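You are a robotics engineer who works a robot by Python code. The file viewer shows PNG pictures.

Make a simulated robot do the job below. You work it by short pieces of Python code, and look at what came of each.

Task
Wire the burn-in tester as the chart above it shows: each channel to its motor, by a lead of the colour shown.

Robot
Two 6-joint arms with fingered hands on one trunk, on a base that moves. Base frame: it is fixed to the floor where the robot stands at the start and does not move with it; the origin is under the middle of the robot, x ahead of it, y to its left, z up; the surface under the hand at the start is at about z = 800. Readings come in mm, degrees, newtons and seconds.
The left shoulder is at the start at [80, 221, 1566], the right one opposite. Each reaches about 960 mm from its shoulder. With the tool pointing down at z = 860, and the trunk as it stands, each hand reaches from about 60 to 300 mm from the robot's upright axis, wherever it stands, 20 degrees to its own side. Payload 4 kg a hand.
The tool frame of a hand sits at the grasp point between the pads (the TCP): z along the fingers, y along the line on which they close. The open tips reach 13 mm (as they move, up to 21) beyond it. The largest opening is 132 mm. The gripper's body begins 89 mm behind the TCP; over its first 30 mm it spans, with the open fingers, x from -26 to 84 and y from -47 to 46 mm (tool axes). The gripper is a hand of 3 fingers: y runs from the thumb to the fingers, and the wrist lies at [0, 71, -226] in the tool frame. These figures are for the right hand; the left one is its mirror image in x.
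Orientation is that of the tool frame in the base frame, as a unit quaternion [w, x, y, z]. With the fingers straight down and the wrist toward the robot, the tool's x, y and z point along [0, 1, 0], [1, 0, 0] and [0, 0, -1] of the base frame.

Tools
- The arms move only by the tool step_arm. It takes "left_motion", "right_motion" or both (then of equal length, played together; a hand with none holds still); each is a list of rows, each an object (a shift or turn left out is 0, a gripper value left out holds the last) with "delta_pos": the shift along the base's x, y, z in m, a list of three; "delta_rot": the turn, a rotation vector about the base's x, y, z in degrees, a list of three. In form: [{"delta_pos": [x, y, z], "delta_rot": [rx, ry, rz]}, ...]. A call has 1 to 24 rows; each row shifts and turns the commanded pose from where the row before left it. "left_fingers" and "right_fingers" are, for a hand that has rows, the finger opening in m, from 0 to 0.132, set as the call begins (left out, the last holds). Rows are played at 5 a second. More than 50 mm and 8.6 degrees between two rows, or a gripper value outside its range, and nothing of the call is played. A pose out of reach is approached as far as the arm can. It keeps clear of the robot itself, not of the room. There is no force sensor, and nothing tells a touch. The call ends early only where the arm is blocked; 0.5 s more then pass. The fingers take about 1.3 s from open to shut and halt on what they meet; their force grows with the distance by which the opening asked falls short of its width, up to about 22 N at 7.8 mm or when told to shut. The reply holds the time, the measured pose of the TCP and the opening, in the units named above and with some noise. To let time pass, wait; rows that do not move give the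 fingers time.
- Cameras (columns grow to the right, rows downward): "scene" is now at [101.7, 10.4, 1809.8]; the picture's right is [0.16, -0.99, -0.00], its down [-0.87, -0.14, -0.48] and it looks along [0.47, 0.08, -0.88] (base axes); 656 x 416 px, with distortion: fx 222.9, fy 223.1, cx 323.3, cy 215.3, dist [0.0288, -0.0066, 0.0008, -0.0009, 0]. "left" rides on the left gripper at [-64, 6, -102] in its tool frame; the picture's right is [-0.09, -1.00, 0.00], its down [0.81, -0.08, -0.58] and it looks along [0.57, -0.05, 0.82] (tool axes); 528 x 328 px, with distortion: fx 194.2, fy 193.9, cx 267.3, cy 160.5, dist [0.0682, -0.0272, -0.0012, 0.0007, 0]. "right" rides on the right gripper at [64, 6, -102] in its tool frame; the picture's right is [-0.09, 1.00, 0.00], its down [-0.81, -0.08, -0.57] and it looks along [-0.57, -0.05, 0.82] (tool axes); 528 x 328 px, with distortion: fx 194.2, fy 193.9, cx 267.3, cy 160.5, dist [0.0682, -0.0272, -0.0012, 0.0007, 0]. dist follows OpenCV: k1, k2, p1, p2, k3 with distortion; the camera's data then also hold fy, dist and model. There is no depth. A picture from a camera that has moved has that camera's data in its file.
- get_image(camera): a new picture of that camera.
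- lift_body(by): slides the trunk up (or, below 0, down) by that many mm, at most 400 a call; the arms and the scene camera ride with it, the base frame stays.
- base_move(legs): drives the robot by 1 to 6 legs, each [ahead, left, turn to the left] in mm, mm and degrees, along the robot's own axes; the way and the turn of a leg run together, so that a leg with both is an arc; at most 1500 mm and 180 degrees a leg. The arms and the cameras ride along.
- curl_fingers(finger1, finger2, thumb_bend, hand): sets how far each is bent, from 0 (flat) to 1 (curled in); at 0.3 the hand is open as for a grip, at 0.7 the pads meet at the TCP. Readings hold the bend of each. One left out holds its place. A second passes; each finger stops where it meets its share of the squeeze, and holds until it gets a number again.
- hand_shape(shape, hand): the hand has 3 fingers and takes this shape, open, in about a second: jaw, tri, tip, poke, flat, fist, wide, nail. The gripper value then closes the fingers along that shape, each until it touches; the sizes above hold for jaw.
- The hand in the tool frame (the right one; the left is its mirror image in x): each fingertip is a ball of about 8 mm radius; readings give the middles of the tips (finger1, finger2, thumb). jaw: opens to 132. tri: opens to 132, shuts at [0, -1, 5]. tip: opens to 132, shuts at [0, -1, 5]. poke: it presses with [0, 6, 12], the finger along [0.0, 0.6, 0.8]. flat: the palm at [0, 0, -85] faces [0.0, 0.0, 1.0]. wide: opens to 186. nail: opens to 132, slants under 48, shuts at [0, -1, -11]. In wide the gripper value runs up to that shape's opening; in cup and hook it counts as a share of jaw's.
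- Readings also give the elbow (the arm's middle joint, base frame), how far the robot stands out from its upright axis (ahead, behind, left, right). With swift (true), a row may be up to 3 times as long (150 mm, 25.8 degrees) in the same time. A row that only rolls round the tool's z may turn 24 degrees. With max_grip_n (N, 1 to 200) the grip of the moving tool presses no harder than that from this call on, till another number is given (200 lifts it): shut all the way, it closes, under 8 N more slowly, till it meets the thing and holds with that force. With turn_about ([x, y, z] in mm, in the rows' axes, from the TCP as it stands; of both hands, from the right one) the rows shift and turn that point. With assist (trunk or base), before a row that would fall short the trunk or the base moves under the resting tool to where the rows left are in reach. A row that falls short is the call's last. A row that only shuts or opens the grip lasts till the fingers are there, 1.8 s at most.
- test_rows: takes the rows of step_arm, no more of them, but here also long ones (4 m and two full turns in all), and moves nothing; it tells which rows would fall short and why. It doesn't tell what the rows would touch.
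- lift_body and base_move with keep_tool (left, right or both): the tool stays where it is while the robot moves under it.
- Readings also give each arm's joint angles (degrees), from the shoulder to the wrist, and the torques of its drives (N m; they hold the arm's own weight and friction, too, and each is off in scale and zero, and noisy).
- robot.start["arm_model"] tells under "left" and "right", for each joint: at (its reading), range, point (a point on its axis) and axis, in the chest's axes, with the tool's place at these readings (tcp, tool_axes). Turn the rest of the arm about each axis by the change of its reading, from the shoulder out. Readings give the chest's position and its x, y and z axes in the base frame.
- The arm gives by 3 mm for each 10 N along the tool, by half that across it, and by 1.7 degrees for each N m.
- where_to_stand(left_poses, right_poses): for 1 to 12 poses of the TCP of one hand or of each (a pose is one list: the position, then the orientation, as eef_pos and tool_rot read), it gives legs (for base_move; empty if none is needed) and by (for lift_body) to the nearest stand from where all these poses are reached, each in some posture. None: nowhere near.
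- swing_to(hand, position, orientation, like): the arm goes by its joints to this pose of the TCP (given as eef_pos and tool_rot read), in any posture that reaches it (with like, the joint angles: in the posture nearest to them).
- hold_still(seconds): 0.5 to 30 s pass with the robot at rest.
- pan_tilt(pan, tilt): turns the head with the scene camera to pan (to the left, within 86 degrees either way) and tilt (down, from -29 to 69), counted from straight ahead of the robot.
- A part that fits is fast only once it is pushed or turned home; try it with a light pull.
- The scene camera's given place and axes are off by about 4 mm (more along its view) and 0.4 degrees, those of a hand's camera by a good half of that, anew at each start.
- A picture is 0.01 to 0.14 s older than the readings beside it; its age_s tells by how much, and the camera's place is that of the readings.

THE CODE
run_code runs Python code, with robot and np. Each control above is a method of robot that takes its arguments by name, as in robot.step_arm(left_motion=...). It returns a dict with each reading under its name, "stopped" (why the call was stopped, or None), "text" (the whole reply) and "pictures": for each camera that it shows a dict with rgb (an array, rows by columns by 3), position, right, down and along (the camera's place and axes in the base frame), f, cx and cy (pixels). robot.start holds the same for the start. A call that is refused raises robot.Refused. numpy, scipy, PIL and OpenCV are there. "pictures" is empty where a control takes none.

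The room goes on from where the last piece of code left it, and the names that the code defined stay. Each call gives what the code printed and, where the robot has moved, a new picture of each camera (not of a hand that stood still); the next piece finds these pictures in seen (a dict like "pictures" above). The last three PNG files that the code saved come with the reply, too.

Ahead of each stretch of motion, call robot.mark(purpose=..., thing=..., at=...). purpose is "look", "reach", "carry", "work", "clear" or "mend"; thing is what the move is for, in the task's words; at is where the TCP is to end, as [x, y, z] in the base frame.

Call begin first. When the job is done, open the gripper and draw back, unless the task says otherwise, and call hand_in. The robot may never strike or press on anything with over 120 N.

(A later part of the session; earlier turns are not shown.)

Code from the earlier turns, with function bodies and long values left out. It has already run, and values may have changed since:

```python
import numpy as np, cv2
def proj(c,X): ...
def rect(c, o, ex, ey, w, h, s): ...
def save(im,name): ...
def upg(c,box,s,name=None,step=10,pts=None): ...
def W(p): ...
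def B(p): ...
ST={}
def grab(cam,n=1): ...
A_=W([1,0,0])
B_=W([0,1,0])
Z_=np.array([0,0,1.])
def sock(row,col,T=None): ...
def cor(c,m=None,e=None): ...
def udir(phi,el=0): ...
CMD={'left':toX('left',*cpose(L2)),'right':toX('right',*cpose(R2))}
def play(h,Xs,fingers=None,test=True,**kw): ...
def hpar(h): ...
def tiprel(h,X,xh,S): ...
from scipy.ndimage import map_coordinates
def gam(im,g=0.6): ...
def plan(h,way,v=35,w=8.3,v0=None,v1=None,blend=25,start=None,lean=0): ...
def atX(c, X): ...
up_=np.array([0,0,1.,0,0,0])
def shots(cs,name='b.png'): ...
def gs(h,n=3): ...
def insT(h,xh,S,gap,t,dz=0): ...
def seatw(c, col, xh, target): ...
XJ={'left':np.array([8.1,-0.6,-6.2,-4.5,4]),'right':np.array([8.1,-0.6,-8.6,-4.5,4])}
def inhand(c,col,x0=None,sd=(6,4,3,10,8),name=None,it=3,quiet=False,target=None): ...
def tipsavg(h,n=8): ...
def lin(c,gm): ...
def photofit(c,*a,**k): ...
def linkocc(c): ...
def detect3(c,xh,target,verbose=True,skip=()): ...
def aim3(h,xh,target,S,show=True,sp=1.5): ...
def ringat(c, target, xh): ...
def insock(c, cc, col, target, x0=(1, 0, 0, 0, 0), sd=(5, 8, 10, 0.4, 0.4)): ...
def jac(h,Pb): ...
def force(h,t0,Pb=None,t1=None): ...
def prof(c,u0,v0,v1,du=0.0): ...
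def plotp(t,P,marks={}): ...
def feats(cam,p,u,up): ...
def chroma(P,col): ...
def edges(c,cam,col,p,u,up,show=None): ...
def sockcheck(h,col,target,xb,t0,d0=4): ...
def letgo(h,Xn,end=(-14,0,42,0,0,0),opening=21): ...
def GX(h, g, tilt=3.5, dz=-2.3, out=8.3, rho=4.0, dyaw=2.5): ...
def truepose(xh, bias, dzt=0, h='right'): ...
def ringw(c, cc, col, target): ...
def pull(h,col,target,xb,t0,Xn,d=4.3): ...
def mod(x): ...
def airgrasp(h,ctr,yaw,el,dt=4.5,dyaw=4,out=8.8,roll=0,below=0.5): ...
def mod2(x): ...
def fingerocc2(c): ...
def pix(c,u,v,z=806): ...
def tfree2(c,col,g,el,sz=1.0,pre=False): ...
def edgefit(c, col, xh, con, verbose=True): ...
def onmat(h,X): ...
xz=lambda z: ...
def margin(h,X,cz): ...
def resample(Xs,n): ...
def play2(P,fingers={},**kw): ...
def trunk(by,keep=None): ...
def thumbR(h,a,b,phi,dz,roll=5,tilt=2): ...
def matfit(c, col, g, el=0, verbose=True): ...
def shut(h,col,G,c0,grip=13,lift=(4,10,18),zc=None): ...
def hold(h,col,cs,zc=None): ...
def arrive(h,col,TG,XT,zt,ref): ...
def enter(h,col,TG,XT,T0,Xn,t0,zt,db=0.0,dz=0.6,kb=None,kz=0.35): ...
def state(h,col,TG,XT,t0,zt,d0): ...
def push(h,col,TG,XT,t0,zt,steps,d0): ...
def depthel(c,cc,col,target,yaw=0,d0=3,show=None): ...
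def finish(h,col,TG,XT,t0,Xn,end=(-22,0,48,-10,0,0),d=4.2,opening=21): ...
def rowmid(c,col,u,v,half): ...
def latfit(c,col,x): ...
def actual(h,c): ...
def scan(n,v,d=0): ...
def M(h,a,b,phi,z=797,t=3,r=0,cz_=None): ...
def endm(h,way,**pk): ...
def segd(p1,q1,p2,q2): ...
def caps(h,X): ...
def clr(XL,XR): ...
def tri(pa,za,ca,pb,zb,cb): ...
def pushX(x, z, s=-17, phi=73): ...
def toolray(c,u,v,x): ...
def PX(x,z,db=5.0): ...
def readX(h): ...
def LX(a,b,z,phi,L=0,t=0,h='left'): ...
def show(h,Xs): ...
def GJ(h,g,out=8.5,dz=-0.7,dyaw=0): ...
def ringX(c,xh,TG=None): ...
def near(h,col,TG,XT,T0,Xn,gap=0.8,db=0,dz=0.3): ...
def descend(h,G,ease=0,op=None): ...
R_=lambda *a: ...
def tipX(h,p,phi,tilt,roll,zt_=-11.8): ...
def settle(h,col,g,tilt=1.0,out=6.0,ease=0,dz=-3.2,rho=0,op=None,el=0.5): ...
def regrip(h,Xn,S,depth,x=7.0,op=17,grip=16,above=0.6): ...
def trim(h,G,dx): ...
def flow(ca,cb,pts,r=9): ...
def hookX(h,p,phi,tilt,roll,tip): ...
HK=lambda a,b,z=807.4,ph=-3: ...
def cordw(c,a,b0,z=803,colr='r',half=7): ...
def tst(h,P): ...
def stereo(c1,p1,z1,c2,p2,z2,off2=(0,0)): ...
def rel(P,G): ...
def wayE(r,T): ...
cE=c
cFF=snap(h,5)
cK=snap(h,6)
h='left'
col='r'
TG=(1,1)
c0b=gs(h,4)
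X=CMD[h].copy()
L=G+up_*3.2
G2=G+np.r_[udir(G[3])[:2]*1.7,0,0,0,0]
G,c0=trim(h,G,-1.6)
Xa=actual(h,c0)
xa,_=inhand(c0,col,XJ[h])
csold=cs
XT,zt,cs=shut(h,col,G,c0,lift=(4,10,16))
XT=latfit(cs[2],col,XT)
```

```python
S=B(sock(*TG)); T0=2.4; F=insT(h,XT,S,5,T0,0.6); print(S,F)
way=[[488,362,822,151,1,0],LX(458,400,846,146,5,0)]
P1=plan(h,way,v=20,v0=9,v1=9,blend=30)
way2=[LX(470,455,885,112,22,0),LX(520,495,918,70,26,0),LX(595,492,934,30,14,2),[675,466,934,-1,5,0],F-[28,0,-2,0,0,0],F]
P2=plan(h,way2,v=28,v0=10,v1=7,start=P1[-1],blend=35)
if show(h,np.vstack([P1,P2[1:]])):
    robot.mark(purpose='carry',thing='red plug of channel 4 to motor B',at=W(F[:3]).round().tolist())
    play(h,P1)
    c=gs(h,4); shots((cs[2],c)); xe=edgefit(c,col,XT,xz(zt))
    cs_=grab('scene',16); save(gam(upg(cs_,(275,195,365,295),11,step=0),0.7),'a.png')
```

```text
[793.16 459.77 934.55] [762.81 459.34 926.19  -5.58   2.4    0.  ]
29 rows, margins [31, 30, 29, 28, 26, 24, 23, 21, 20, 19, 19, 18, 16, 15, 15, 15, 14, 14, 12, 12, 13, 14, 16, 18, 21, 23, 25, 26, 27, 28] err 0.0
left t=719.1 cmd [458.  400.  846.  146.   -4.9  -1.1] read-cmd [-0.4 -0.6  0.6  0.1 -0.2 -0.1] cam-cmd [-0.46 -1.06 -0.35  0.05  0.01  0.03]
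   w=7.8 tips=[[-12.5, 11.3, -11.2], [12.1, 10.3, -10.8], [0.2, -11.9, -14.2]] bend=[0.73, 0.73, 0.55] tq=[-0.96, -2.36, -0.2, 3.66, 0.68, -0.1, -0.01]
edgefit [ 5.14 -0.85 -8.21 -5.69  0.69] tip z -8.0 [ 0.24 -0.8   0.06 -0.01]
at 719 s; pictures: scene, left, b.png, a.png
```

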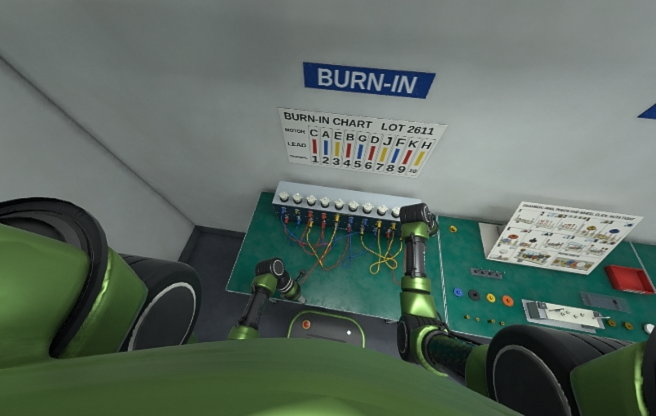

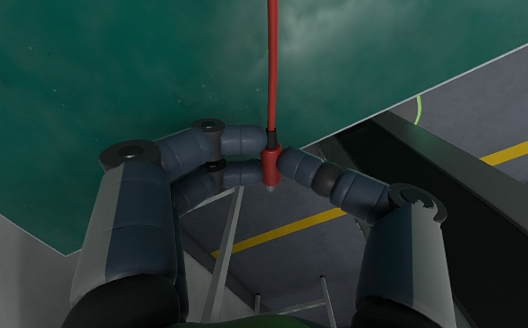

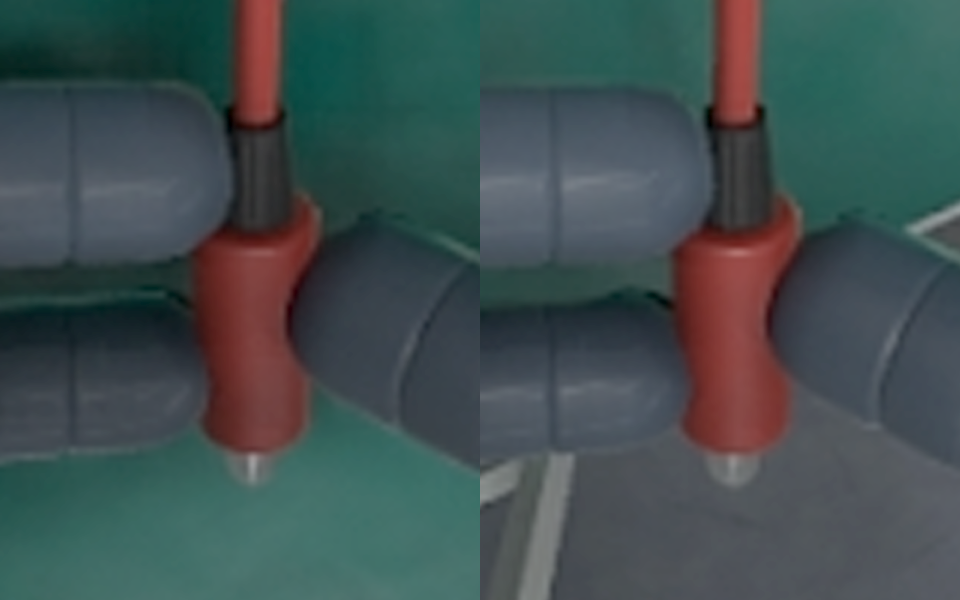

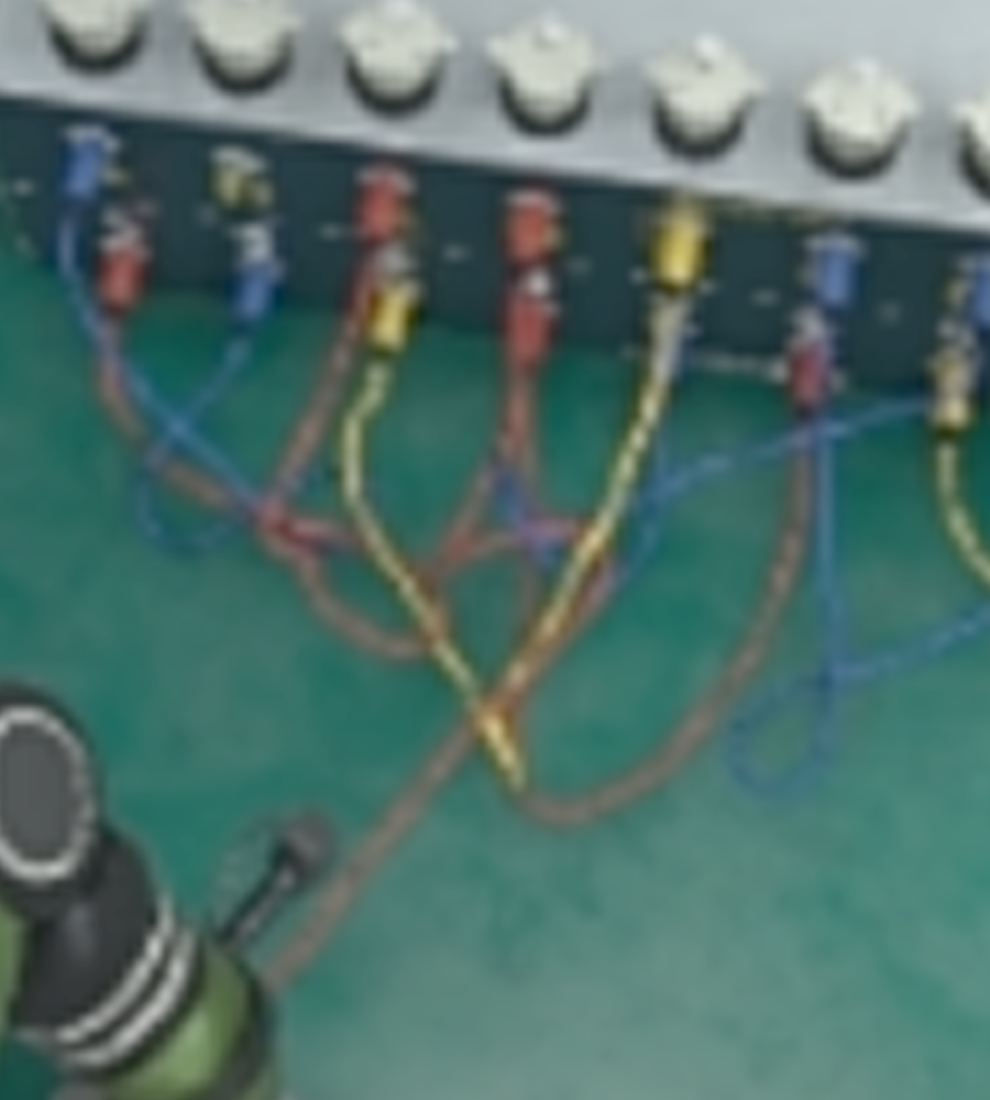

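```python
P2=plan(h,way2,v=28,v0=10,v1=7,blend=35)
if show(h,P2):
    play(h,P2)
    c,Xn,xe,t0=arrive(h,col,TG,XT,zt,cs[2])
```

```text
23 rows, margins [23, 21, 20, 19, 19, 18, 16, 15, 15, 15, 14, 13, 12, 12, 13, 14, 16, 18, 21, 23, 25, 26, 27, 28] err 0.0
left t=724.6 cmd [762.8 459.3 926.2  -5.6   2.4   0. ] read-cmd [-0.7  0.9  0.  -0.1 -0.  -0.1] cam-cmd [ 1.07  0.72  0.77  0.03 -0.08 -0.07]
   w=7.0 tips=[[-12.8, 10.8, -12.3], [12.1, 10.3, -10.8], [-0.4, -11.8, -13.2]] bend=[0.74, 0.74, 0.55] tq=[-0.36, 12.71, 0.48, 5.28, -0.22, 0.09, -0.12]
rings [(1, 2)] actual-cmd [ 0.98  0.62  0.69  0.03 -0.08 -0.07] tip [-4.    0.63  1.25] [0.15 1.46]
edgefit [ 4.55 -0.85 -8.02 -5.69  3.11] tip z -6.9 [ 0.07 -0.23  0.02 -0.  ]
at 725 s; pictures: scene, left, b.png, a.png
```

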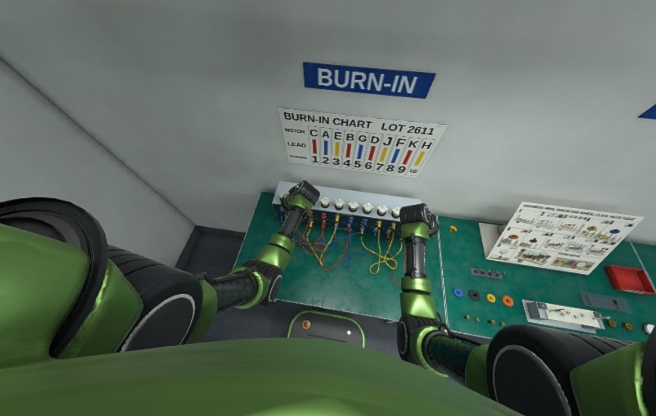

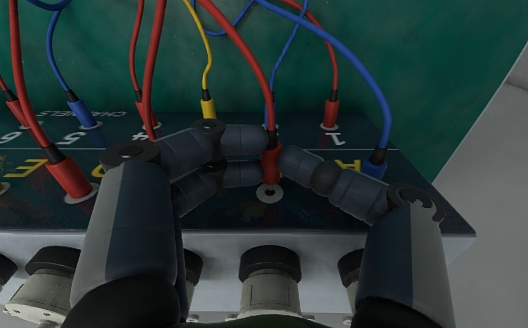

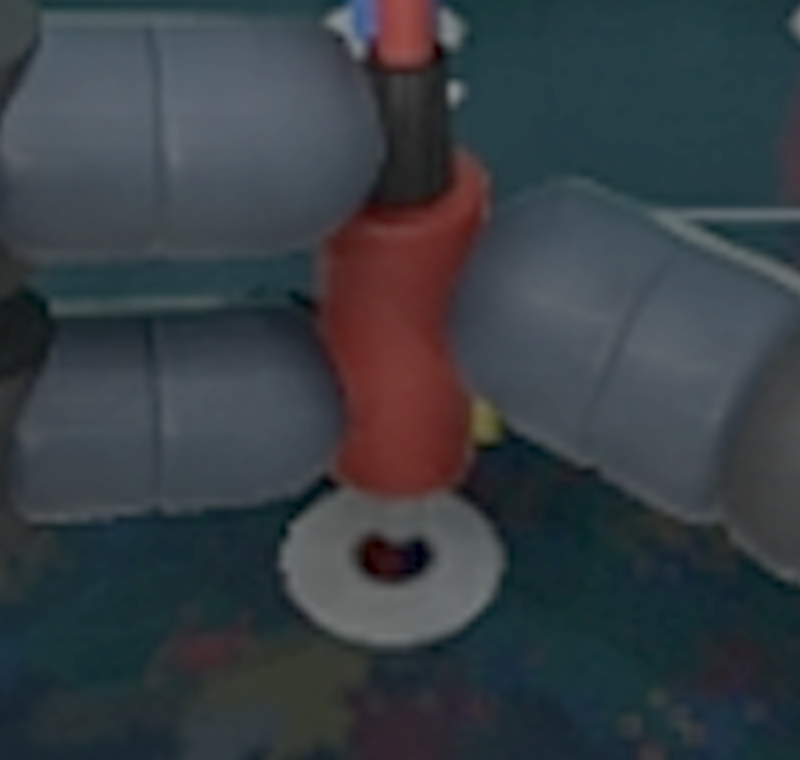

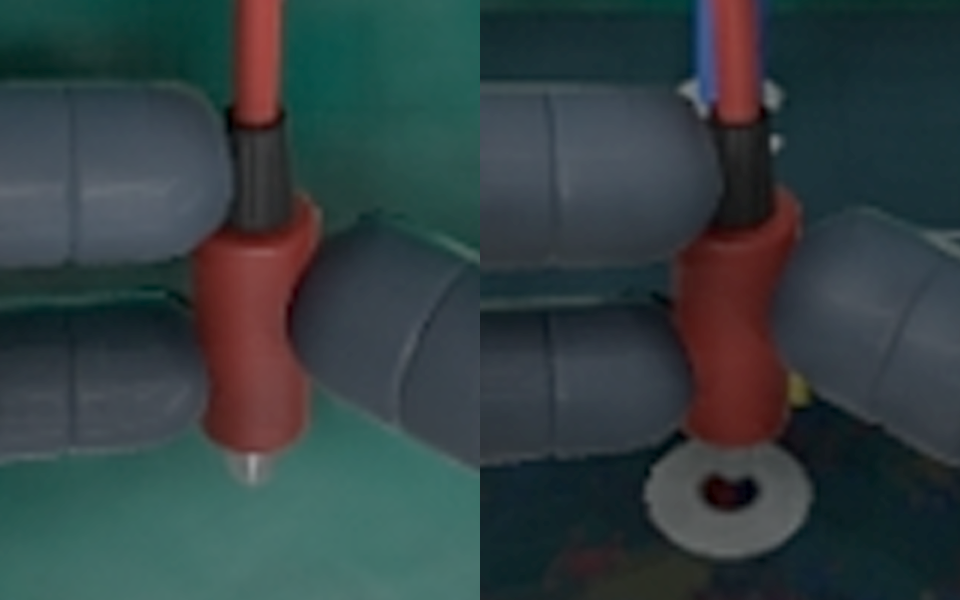

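```python
zt=-7.9; xe=edgefit(c,col,XT,xz(zt)); xl=latfit(c,col,xe)
XT=np.array([xe[0]+0.1,0.5*(xl[1]+XT[1]),xe[2],0.5*(xl[3]+XT[3]),xe[4]-0.7]); T0=XT[4]+1.6; print(XT,T0,tiprel(h,Xn,XT,S))
c,Xn=near(h,col,TG,XT,T0,Xn,gap=1.2,db=-0.2,dz=0.5)
```

```text
edgefit [ 4.84 -0.85 -7.67 -5.69  2.73] tip z -6.7 [ 0.07 -0.25  0.02 -0.  ]
latfit [ 4.84 -0.87 -7.67 -5.45  2.73] widths 7.1 16.1
[ 4.94 -0.86 -7.67 -5.57  2.03] 3.634802953154836 (array([-4.18,  0.61,  0.28]), array([0.02, 0.26]))
left t=725.6 cmd [767.  459.1 926.5  -5.5   3.6   0. ] read-cmd [-1.6 -0.9 -0.6 -0.2 -0.1 -0. ] cam-cmd [-1.16 -0.03  0.16 -0.15  0.02 -0.04]
   w=7.0 tips=[[-12.8, 10.8, -12.3], [12.1, 10.3, -10.8], [-0.4, -11.8, -13.2]] bend=[0.74, 0.74, 0.55] tq=[-0.98, 12.19, 0.04, 5.06, -0.11, 0.17, -0.02]
rings [(1, 2)] actual-cmd [-0.63 -0.21  0.72 -0.15  0.03 -0.04] tip [-1.84 -0.48  1.23] [-0.04  1.61]
at 726 s; pictures: scene, b.png
```

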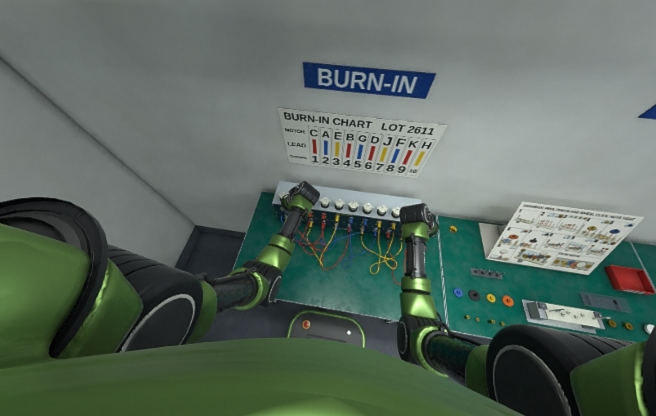

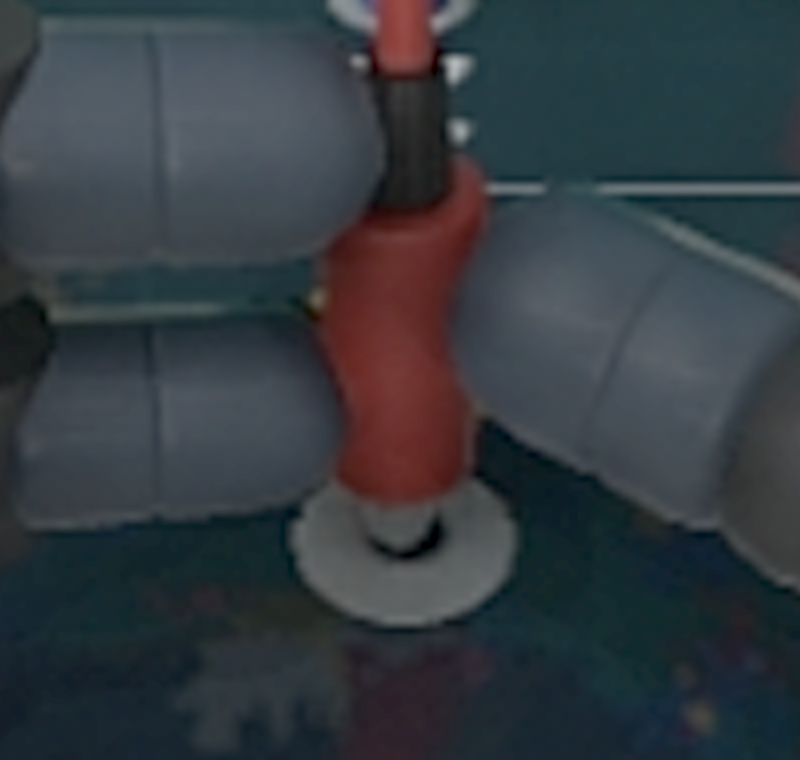

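```python
c,Xn,x=push(h,col,TG,XT,t0,zt,[(1.2,0.45,-0.35),(2.6,0.5,-0.5),(3.8,0.5,-0.5)],2)
```

```text
left t=726.5 cmd [770.8 459.6 926.   -5.5   3.6   0. ] read-cmd [-1.3  0.1  0.3 -0.2 -0.1 -0. ] cam-cmd [-1.68  0.6  -0.49 -0.06 -0.19  0.04]
   w=6.9 tips=[[-11.6, 9.9, -11.6], [12.1, 10.3, -10.8], [-0.4, -11.8, -13.2]] bend=[0.74, 0.74, 0.55] tq=[-0.7, 14.52, -0.41, 5.23, -0.41, 0.79, 0.14]
rings [(1, 2)] actual [769.5 459.5 926.   -5.5   3.5   0. ] -cmd [-1.3 -0.  -0.1 -0.1 -0.2  0. ]
force by hand [ 3.7  0.4 -1.7] resid [ 0.57 -0.4   0.39  0.08 -0.02  0.02]
edges: depth 0.8 el 1.4 resid [ 0.06 -0.18  0.  ] front only 0.5
tip [ 1.36  0.22 -0.14] [0.04 1.4 ]
edgefit [ 4.51 -0.86 -7.75 -5.57  1.87] tip z -7.1 [ 0.04 -0.14  0.01 -0.  ]
at 726 s; pictures: scene, left, b.png
```

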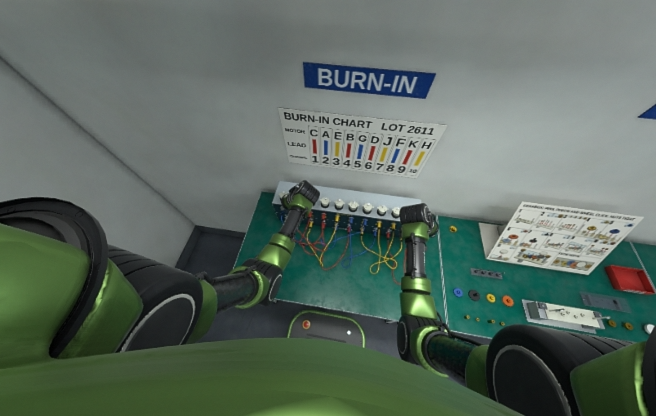

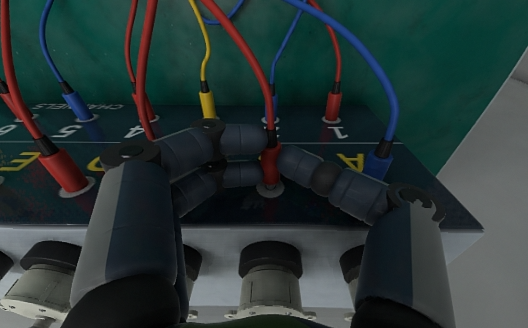

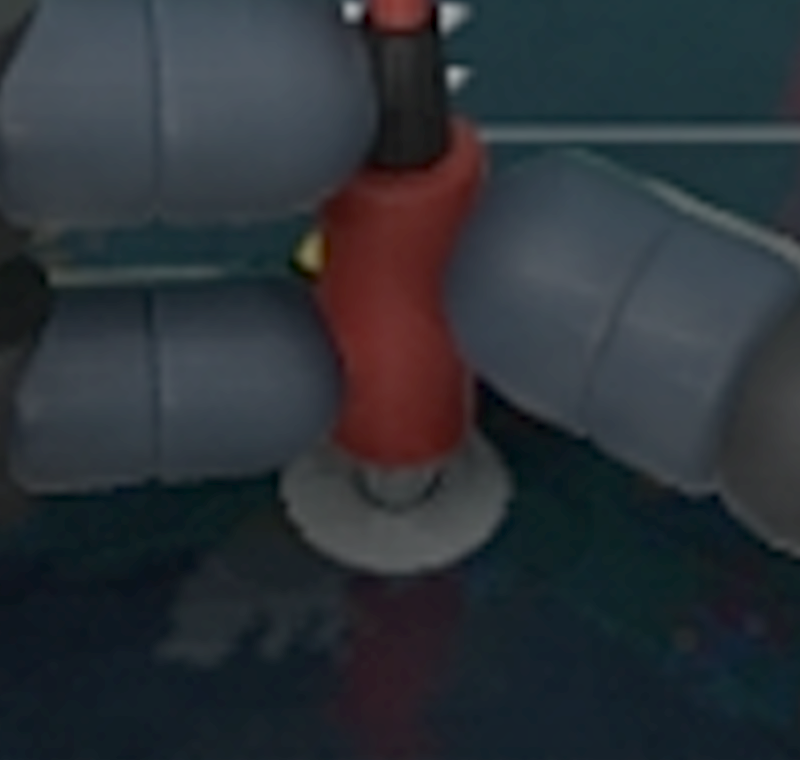

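```python
c,Xn,x=push(h,col,TG,XT,t0,zt,[(2.3,0,0),(4.6,0,0.1)],3)
```

```text
left t=727.2 cmd [775.4 459.6 926.1  -5.5   3.6   0. ] read-cmd [-5.  -1.6 -0.5 -0.2 -0.1  0.1] cam-cmd [-3.44  0.68 -1.16 -0.09 -0.17  0.02]
   w=7.0 tips=[[-12.3, 10.3, -11.3], [12.1, 10.3, -10.8], [-0.4, -11.8, -13.2]] bend=[0.73, 0.74, 0.55] tq=[-0.66, 17.64, -0.45, 6.44, -0.43, 1.68, 0.54]
rings [(1, 2)] actual [772.6 459.3 925.6  -5.6   3.5   0. ] -cmd [-2.8 -0.3 -0.5 -0.1 -0.2  0. ]
force by hand [ 8.  -0.  -1.8] resid [ 0.32 -0.79  0.39  0.03  0.03 -0.02]
edges: depth 2.9 el 0.6 resid [ 0.04 -0.12  0.  ] front only 2.8
tip [ 4.46 -0.08 -0.46] [0.01 1.43]
edgefit [ 4.08 -0.86 -7.77 -5.57  1.78] tip z -7.1 [ 0.05 -0.18  0.01 -0.  ]
at 727 s; pictures: scene, b.png
```

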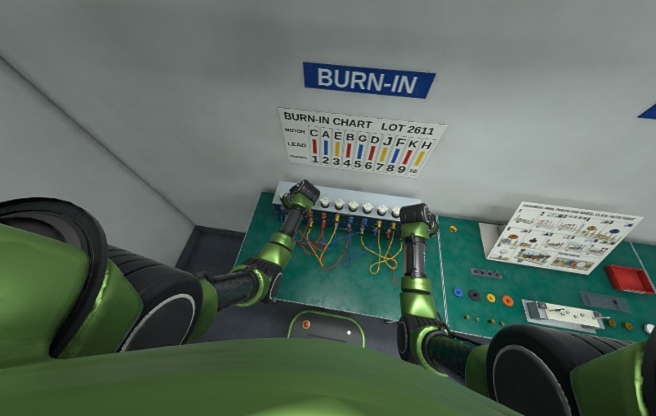

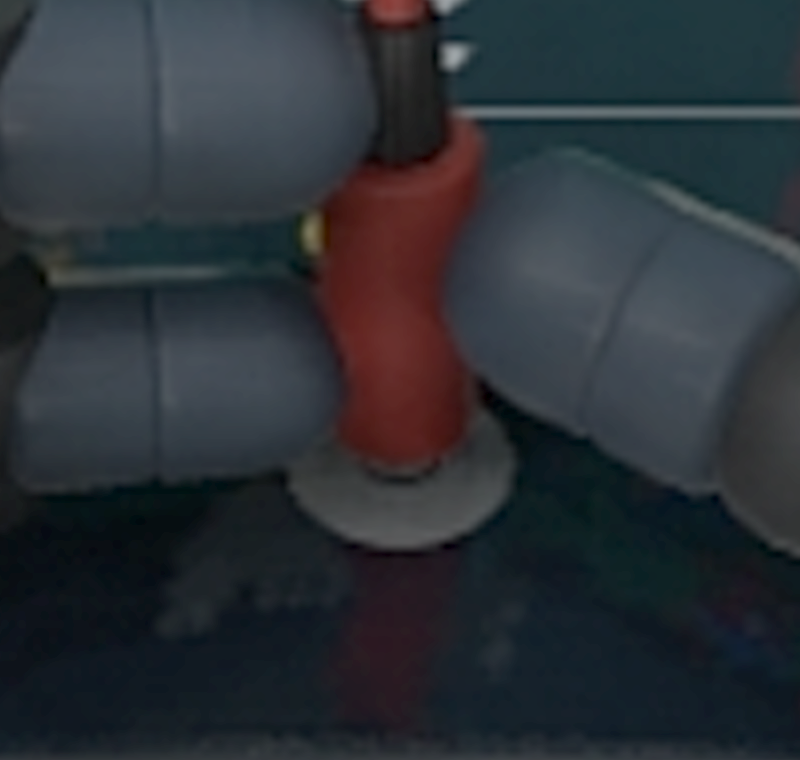

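```python
c,Xn,x=push(h,col,TG,XT,t0,zt,[(2.2,0,0.1),(4.4,0,0.2),(6.2,0,0.2),(7.2,0,0.2)],7); seatw(c,col,XT,TG)
```

```text
left t=728.3 cmd [782.6 459.6 926.3  -5.5   3.6   0. ] read-cmd [-7.1  0.2 -0.8 -0.3 -0.1  0.1] cam-cmd [-6.6  -0.48 -0.32 -0.21 -0.05  0.01]
   w=7.0 tips=[[-12.3, 10.3, -11.3], [12.1, 10.3, -10.8], [-0.4, -11.8, -13.2]] bend=[0.73, 0.74, 0.55] tq=[-0.91, 19.77, 0.05, 7.7, -0.57, 2.47, 0.85]
rings [(1, 2)] actual [776.7 459.6 926.7  -5.7   3.6   0. ] -cmd [-5.8 -0.   0.4 -0.2 -0.   0. ]
force by hand [11.6 -0.3 -1.3] resid [ 0.44 -0.4   0.34  0.06  0.   -0.  ]
edges: depth 8.4 el 2.7 resid [ 0.06 -0.17  0.01] front only 8.1
tip [8.59 0.17 0.71] [-0.1   1.55]
edgefit [ 4.   -0.86 -7.77 -5.57  1.84] tip z -7.1 [ 0.04 -0.14  0.01 -0.  ]
ring shows 3.84 mm
at 728 s; pictures: scene, left, b.png
```

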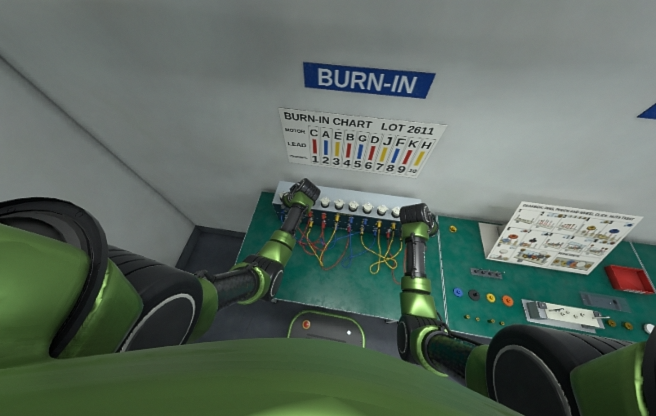

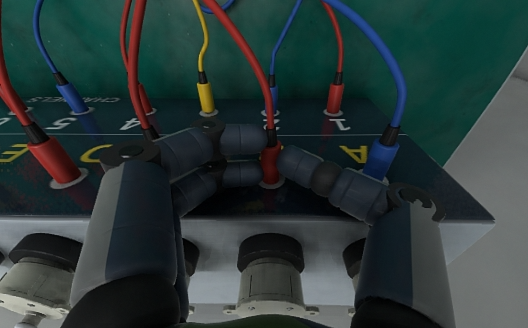

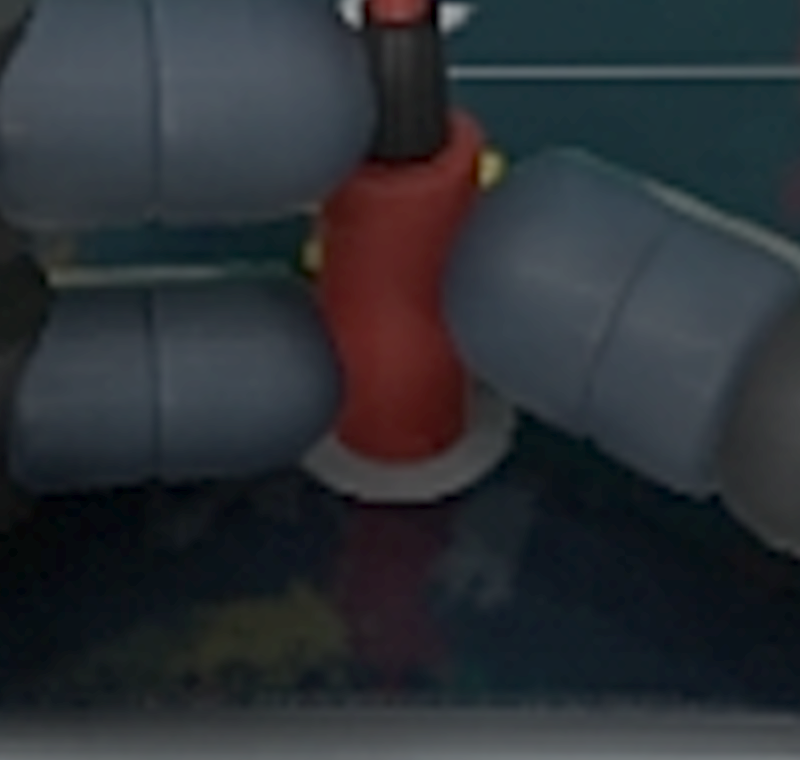

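```python
c,Xn2,x=pull(h,col,TG,XT,t0,Xn,d=3.4); seatw(c,col,XT,TG); cBs=c
```

```text
left t=729.0 cmd [773.3 459.6 925.9  -5.5   3.6   0. ] read-cmd [ 1.  -0.7  0.7 -0.2  0.3 -0.1] cam-cmd [ 2.43  0.88  0.41 -0.08  0.07  0.05]
   w=7.0 tips=[[-11.5, 10.2, -10.6], [12.1, 10.3, -10.8], [-0.4, -11.8, -13.2]] bend=[0.74, 0.74, 0.55] tq=[-1.56, 10.53, -0.4, 4.3, 0.13, -0.51, -0.35]
rings [(1, 2)] actual [776.1 459.4 926.6  -5.5   3.7   0. ] -cmd [ 2.7 -0.1  0.7 -0.1  0.1  0. ]
force by hand [-3.2 -1.3 -0. ] resid [ 0.53  0.32  0.16  0.05  0.03 -0.05]
edges: depth 7.9 el 1.2 resid [ 0.06 -0.18  0.01] front only 7.8
ring shows 3.98 mm
at 729 s; pictures: scene, b.png
```

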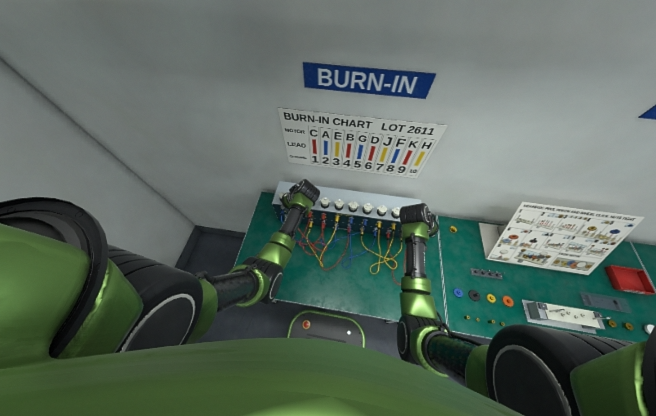

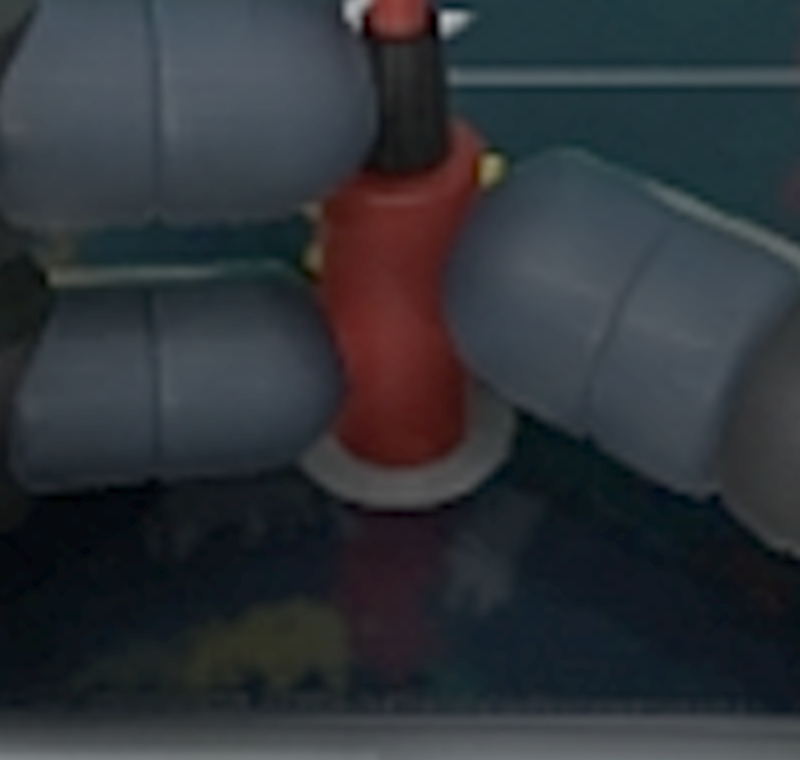

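```python
cV=grab('left',12)
save(gam(upg(cV,(0,50,230,210),5.5,step=0),0.6),'a.png')
save(gam(upg(cV,(180,50,420,210),5.5,step=0),0.6),'b.png')
```

```text
at 729 s; pictures: a.png, b.png
```

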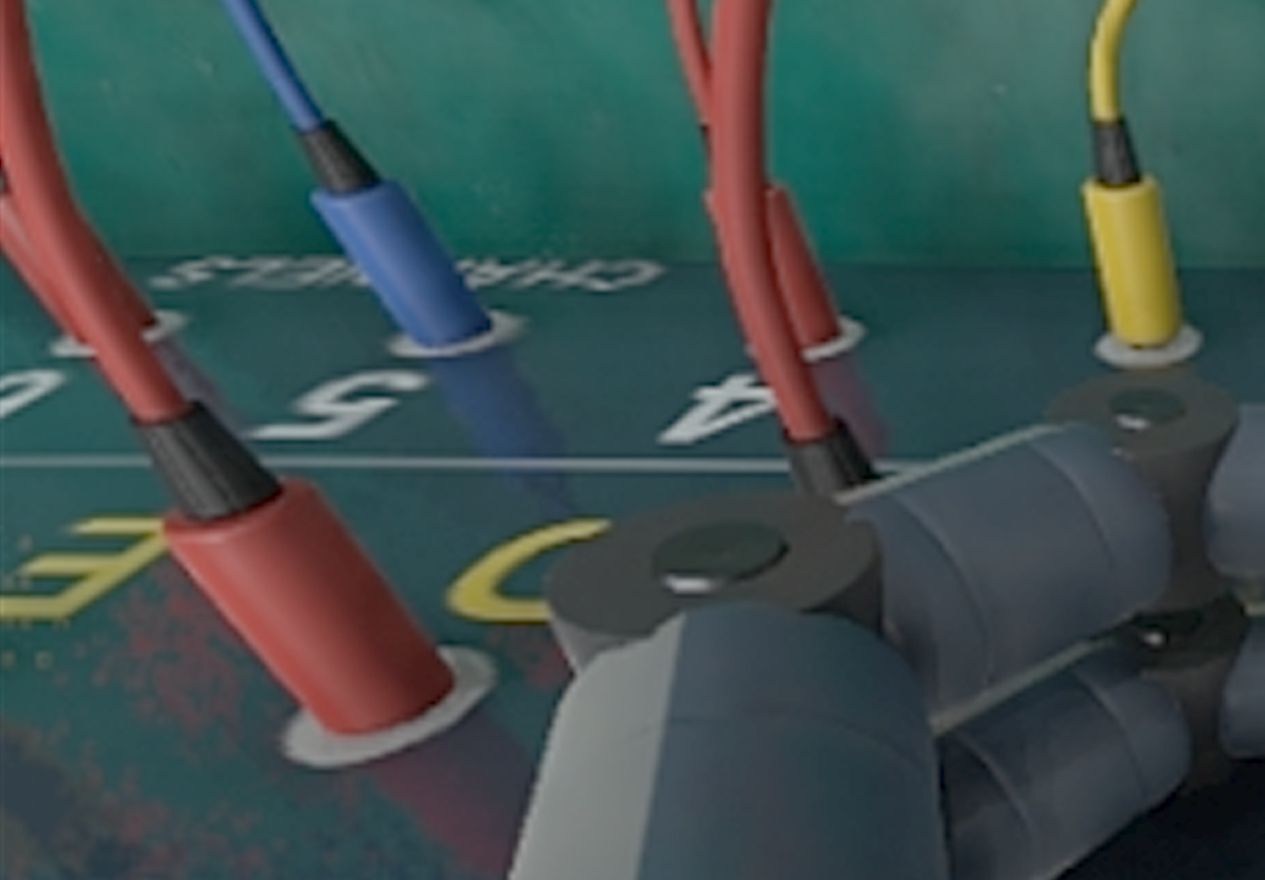

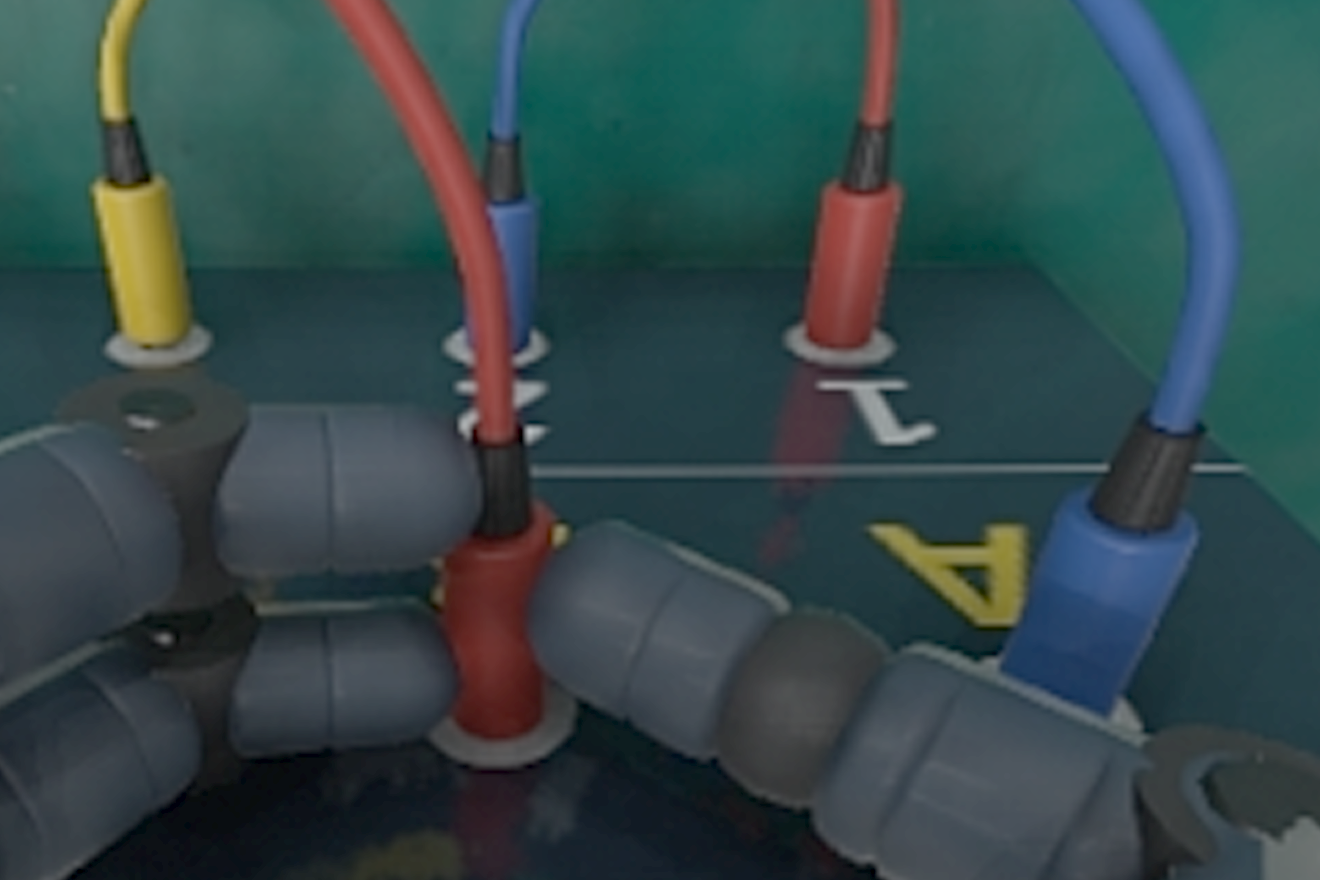

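```python
COLS={(0,0):'r',(0,1):'b',(0,2):'y',(0,3):'r',(0,4):'b',(0,5):'r',(0,6):'y',(0,7):'b',(0,8):'r',(0,9):'y',(1,0):'b',(1,1):'r',(1,2):'r',(1,3):'r',(1,4):'y',(1,5):'b',(1,6):'b',(1,7):'y',(1,8):'y',(1,9):'r'}
def samp(c,uv): 
    uv=np.atleast_2d(uv); return np.stack([map_coordinates(c['rgb'][...,k].astype(float),[uv[:,1],uv[:,0]],order=3,mode='nearest') for k in range(3)],1)
def tiles(c,keys,s=7,name='a.png',g=0.6):
    cc=cor(c); out=[]
    for k in keys:
        S=B(sock(*k)); a0,a1,b0,b1=S[0]-48,S[0]+14,S[1]-16,S[1]+16
        im=gam(rect(cc,W([a1,b1,S[2]+3]),-B_,-A_,b1-b0,a1-a0,s),g).copy()
        o=B(np.array(cc['position']))
        def px(P):
            q=o+(P-o)*(o[2]-S[2]-3)/(o[2]-P[2]); return int(round((b1-q[1])*s)),int(round((a1-q[0])*s))
        for th in np.linspace(0,np.pi,13): cv2.circle(im,px(S+[0,10*np.cos(th),10*np.sin(th)]),1,(0,255,255),-1)
        for t,r in ((25,6),(35,3)):
            for th in np.linspace(0,np.pi,7): cv2.circle(im,px(S+[-t,r*np.cos(th),r*np.sin(th)]),1,(255,255,255),-1)
        cv2.putText(im,('ch%d'%(k[1]+1) if k[0]==0 else 'ABCDEFGHJK'[k[1]]),(4,im.shape[0]-8),0,0.6,(255,255,255),1)
        out.append(im)
    im=np.hstack(out)
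    if name: save(im,name)
    return im
cV['tips']=ST['left_fingertips']; cVx=atX(cV,Xn2)
tiles(cVx,[(0,0),(0,1),(0,2),(0,3),(0,4),(1,3)],name='a.png')
tiles(cFF,[(0,0),(0,1),(0,2),(0,3),(0,4),(0,6)],name='b.png',g=0.8)
tiles(cK,[(0,4),(0,5),(0,6),(0,7),(0,8),(0,9)],name='c.png',g=0.8)
```

```text
at 729 s; pictures: a.png, b.png, c.png
```

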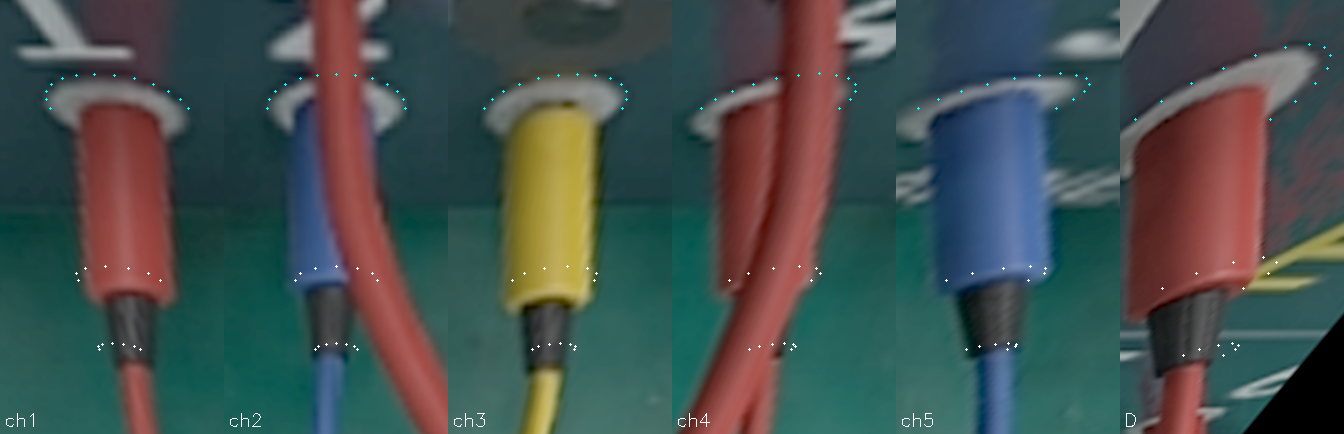

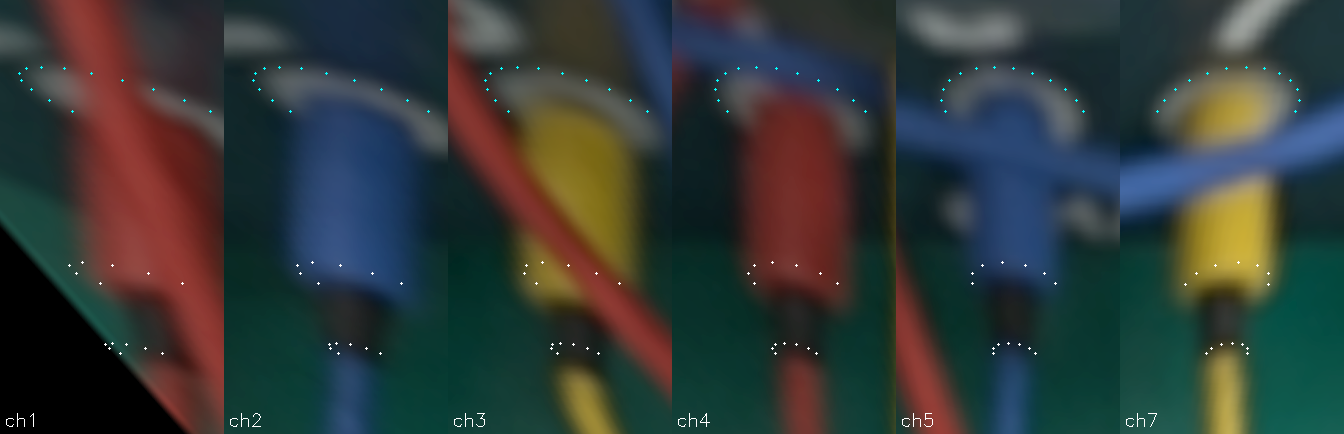

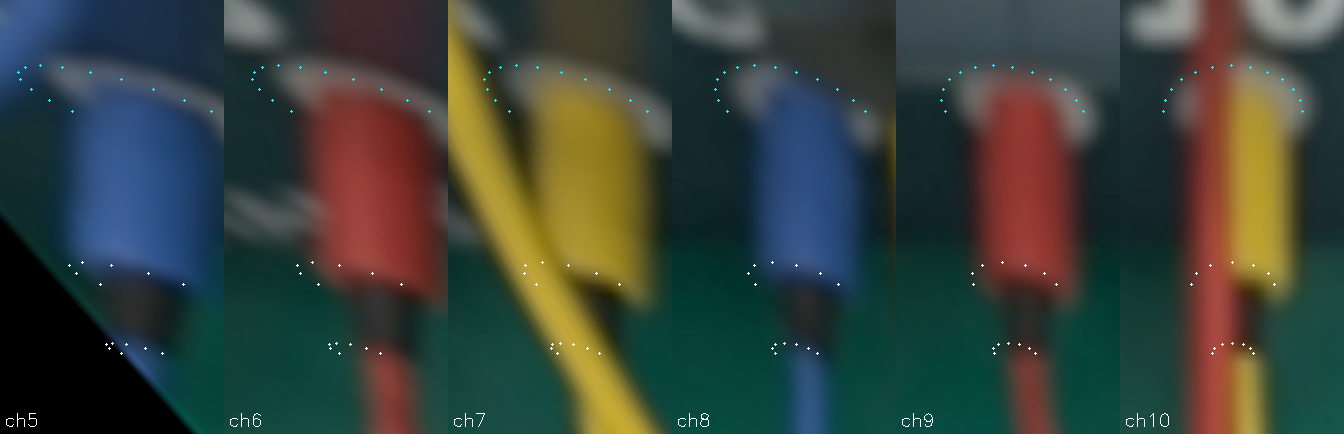

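```python
def gapm(c,k,verbose=True,dth=(-24,-12,0,12,24)):
    cc=cor(c); S=B(sock(*k)); o=B(np.array(cc['position'])); d=o-S; sl=np.hypot(d[1],d[2])/abs(d[0]); th0=np.arctan2(d[2],d[1]); col=COLS[k]; out=[]
    for dt in dth:
        e=np.array([0,np.cos(th0),np.sin(th0)]); n=np.array([0,-e[2],e[1]]); off=6*np.sin(np.radians(dt))
        r=np.arange(-8,24,0.05); P=samp(c,proj(cc,np.array([W(S+e*t+n*off) for t in r])))
        if c['name']=='right': P=(np.clip(P,0,255)/255)**1.0*255
        wh=P.min(1); ch={'r':P[:,0]-P[:,1],'y':(P[:,0]+P[:,1])/2-P[:,2],'b':P[:,2]-P[:,0]}[col]
        m=(r>2)&(r<15); ip=np.flatnonzero(m)[np.argmax(wh[m])]; lo=wh[ip:].min(); i1=ip+np.argmax(wh[ip:]<(wh[ip]+lo)/2)
        hi=np.median(ch[:60]); lev=(hi+ch[ip])/2; i0=ip-np.argmax(ch[ip::-1]>lev)
        w=r[i1]-r[i0]-(np.sqrt(100-off**2)-np.sqrt(36-off**2)); out.append(w/sl)
    out=np.array(out)
    if verbose: print(('ch%d'%(k[1]+1) if k[0]==0 else 'ABCDEFGHJK'[k[1]]),'slope %.2f'%sl,'gap',out.round(1),'median %.2f'%np.median(out))
    return np.median(out)
def ftiles(c,keys,s=7,name='a.png',g=0.6):
    cc=cor(c); out=[]
    for k in keys:
        S=B(sock(*k)); im=gam(rect(cc,W(S+[0,16,22]),-B_,-Z_,32,44,s),g).copy()
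        cv2.putText(im,('ch%d'%(k[1]+1) if k[0]==0 else 'ABCDEFGHJK'[k[1]]),(4,im.shape[0]-8),0,0.6,(255,255,255),1); out.append(im)
    im=np.hstack(out)
    if name: save(im,name)
    return im
for k in [(0,0),(0,1),(0,2),(0,3),(0,4),(1,1),(1,3)]: gapm(cVx,k)
ftiles(cVx,[(0,0),(0,2),(0,3),(0,4),(1,1),(1,3)])
print('right cam, above F')
for k in [(0,1),(0,2),(0,4),(0,6),(0,7),(0,8),(0,9),(1,2),(1,5),(1,7),(1,8)]: gapm(cFF,k)
print('right cam, above E')
for k in [(0,0),(0,1),(0,2),(0,3),(0,5),(0,6),(0,7),(0,8),(1,4),(1,6)]: gapm(cE,k)
print('right cam, above K')
for k in [(0,4),(0,5),(0,6),(1,9),(1,6)]: gapm(cK,k)
```

```text
ch1 slope 2.24 gap [5.6 5.7 1.4 1.3 1.1] median 1.36
ch2 slope 2.12 gap [ 1.3  3.5  2.5  4.6 -1.3] median 2.53
ch3 slope 2.23 gap [2.5 2.6 2.5 2.4 2.3] median 2.47
ch4 slope 2.54 gap [0.9 0.7 0.7 0.5 2.6] median 0.69
ch5 slope 2.99 gap [1.4 1.1 0.9 0.9 0.8] median 0.90
B slope 1.02 gap [0.3 0.5 0.5 0.8 1.2] median 0.54
D slope 1.75 gap [0.5 0.5 0.6 0.5 0.5] median 0.53
right cam, above F
ch2 slope 2.45 gap [2.2 2.2 2.2 2.3 2.4] median 2.23
ch3 slope 2.13 gap [3.1 3.1 3.1 3.2 3.2] median 3.13
ch5 slope 1.70 gap [8.7 8.7 1.9 2.  2.3] median 2.25
ch7 slope 1.69 gap [-0.1 -0.1  5.1  5.5  6. ] median 5.08
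ch8 slope 1.86 gap [2.2 2.3 2.1 1.8 1.6] median 2.07
ch9 slope 2.11 gap [2.2 2.1 2.1 2.2 2.2] median 2.16
ch10 slope 2.41 gap [2.1 2.1 1.9 1.9 1.9] median 1.93
C slope 1.66 gap [1.  0.9 1.  0.8 0.6] median 0.90
F slope 0.95 gap [1.3 1.2 1.3 1.5 1.7] median 1.30
H slope 1.30 gap [1.6 1.6 1.5 1.6 1.8] median 1.62
J slope 1.63 gap [1.4 1.4 1.3 1.2 1.2] median 1.25
right cam, above E
ch1 slope 2.45 gap [2.5 2.4 2.4 2.3 2.1] median 2.39
ch2 slope 2.13 gap [2.3 2.4 2.4 2.4 2.2] median 2.37
ch3 slope 1.87 gap [3.2 3.2 3.1 3.2 3.1] median 3.18
ch4 slope 1.70 gap [2.2 2.2 2.2 2.  1.9] median 2.18
ch6 slope 1.69 gap [2.3 2.2 1.9 5.2 5.2] median 2.30
ch7 slope 1.86 gap [2.3 2.3 2.  2.  2. ] median 2.02
ch8 slope 2.11 gap [2.5 2.5 2.4 2.4 2.2] median 2.37
ch9 slope 2.42 gap [2.2 2.2 2.1 2.  2. ] median 2.11
E slope 0.94 gap [1.8 2.  2.2 2.1 2.1] median 2.06
G slope 1.30 gap [1.8 1.6 1.6 1.5 1.4] median 1.58
right cam, above K
ch5 slope 2.71 gap [2.3 2.2 2.1 2.1 2.2] median 2.15
ch6 slope 2.37 gap [2.3 2.4 2.3 2.2 2.2] median 2.26
ch7 slope 2.06 gap [2.  1.7 1.7 1.8 1.9] median 1.80
K slope 0.90 gap [1.5 1.4 1.3 1.3 1.3] median 1.33
G slope 1.61 gap [1.8 1.7 1.6 1.6 1.5] median 1.64
at 729 s; pictures: a.png
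```

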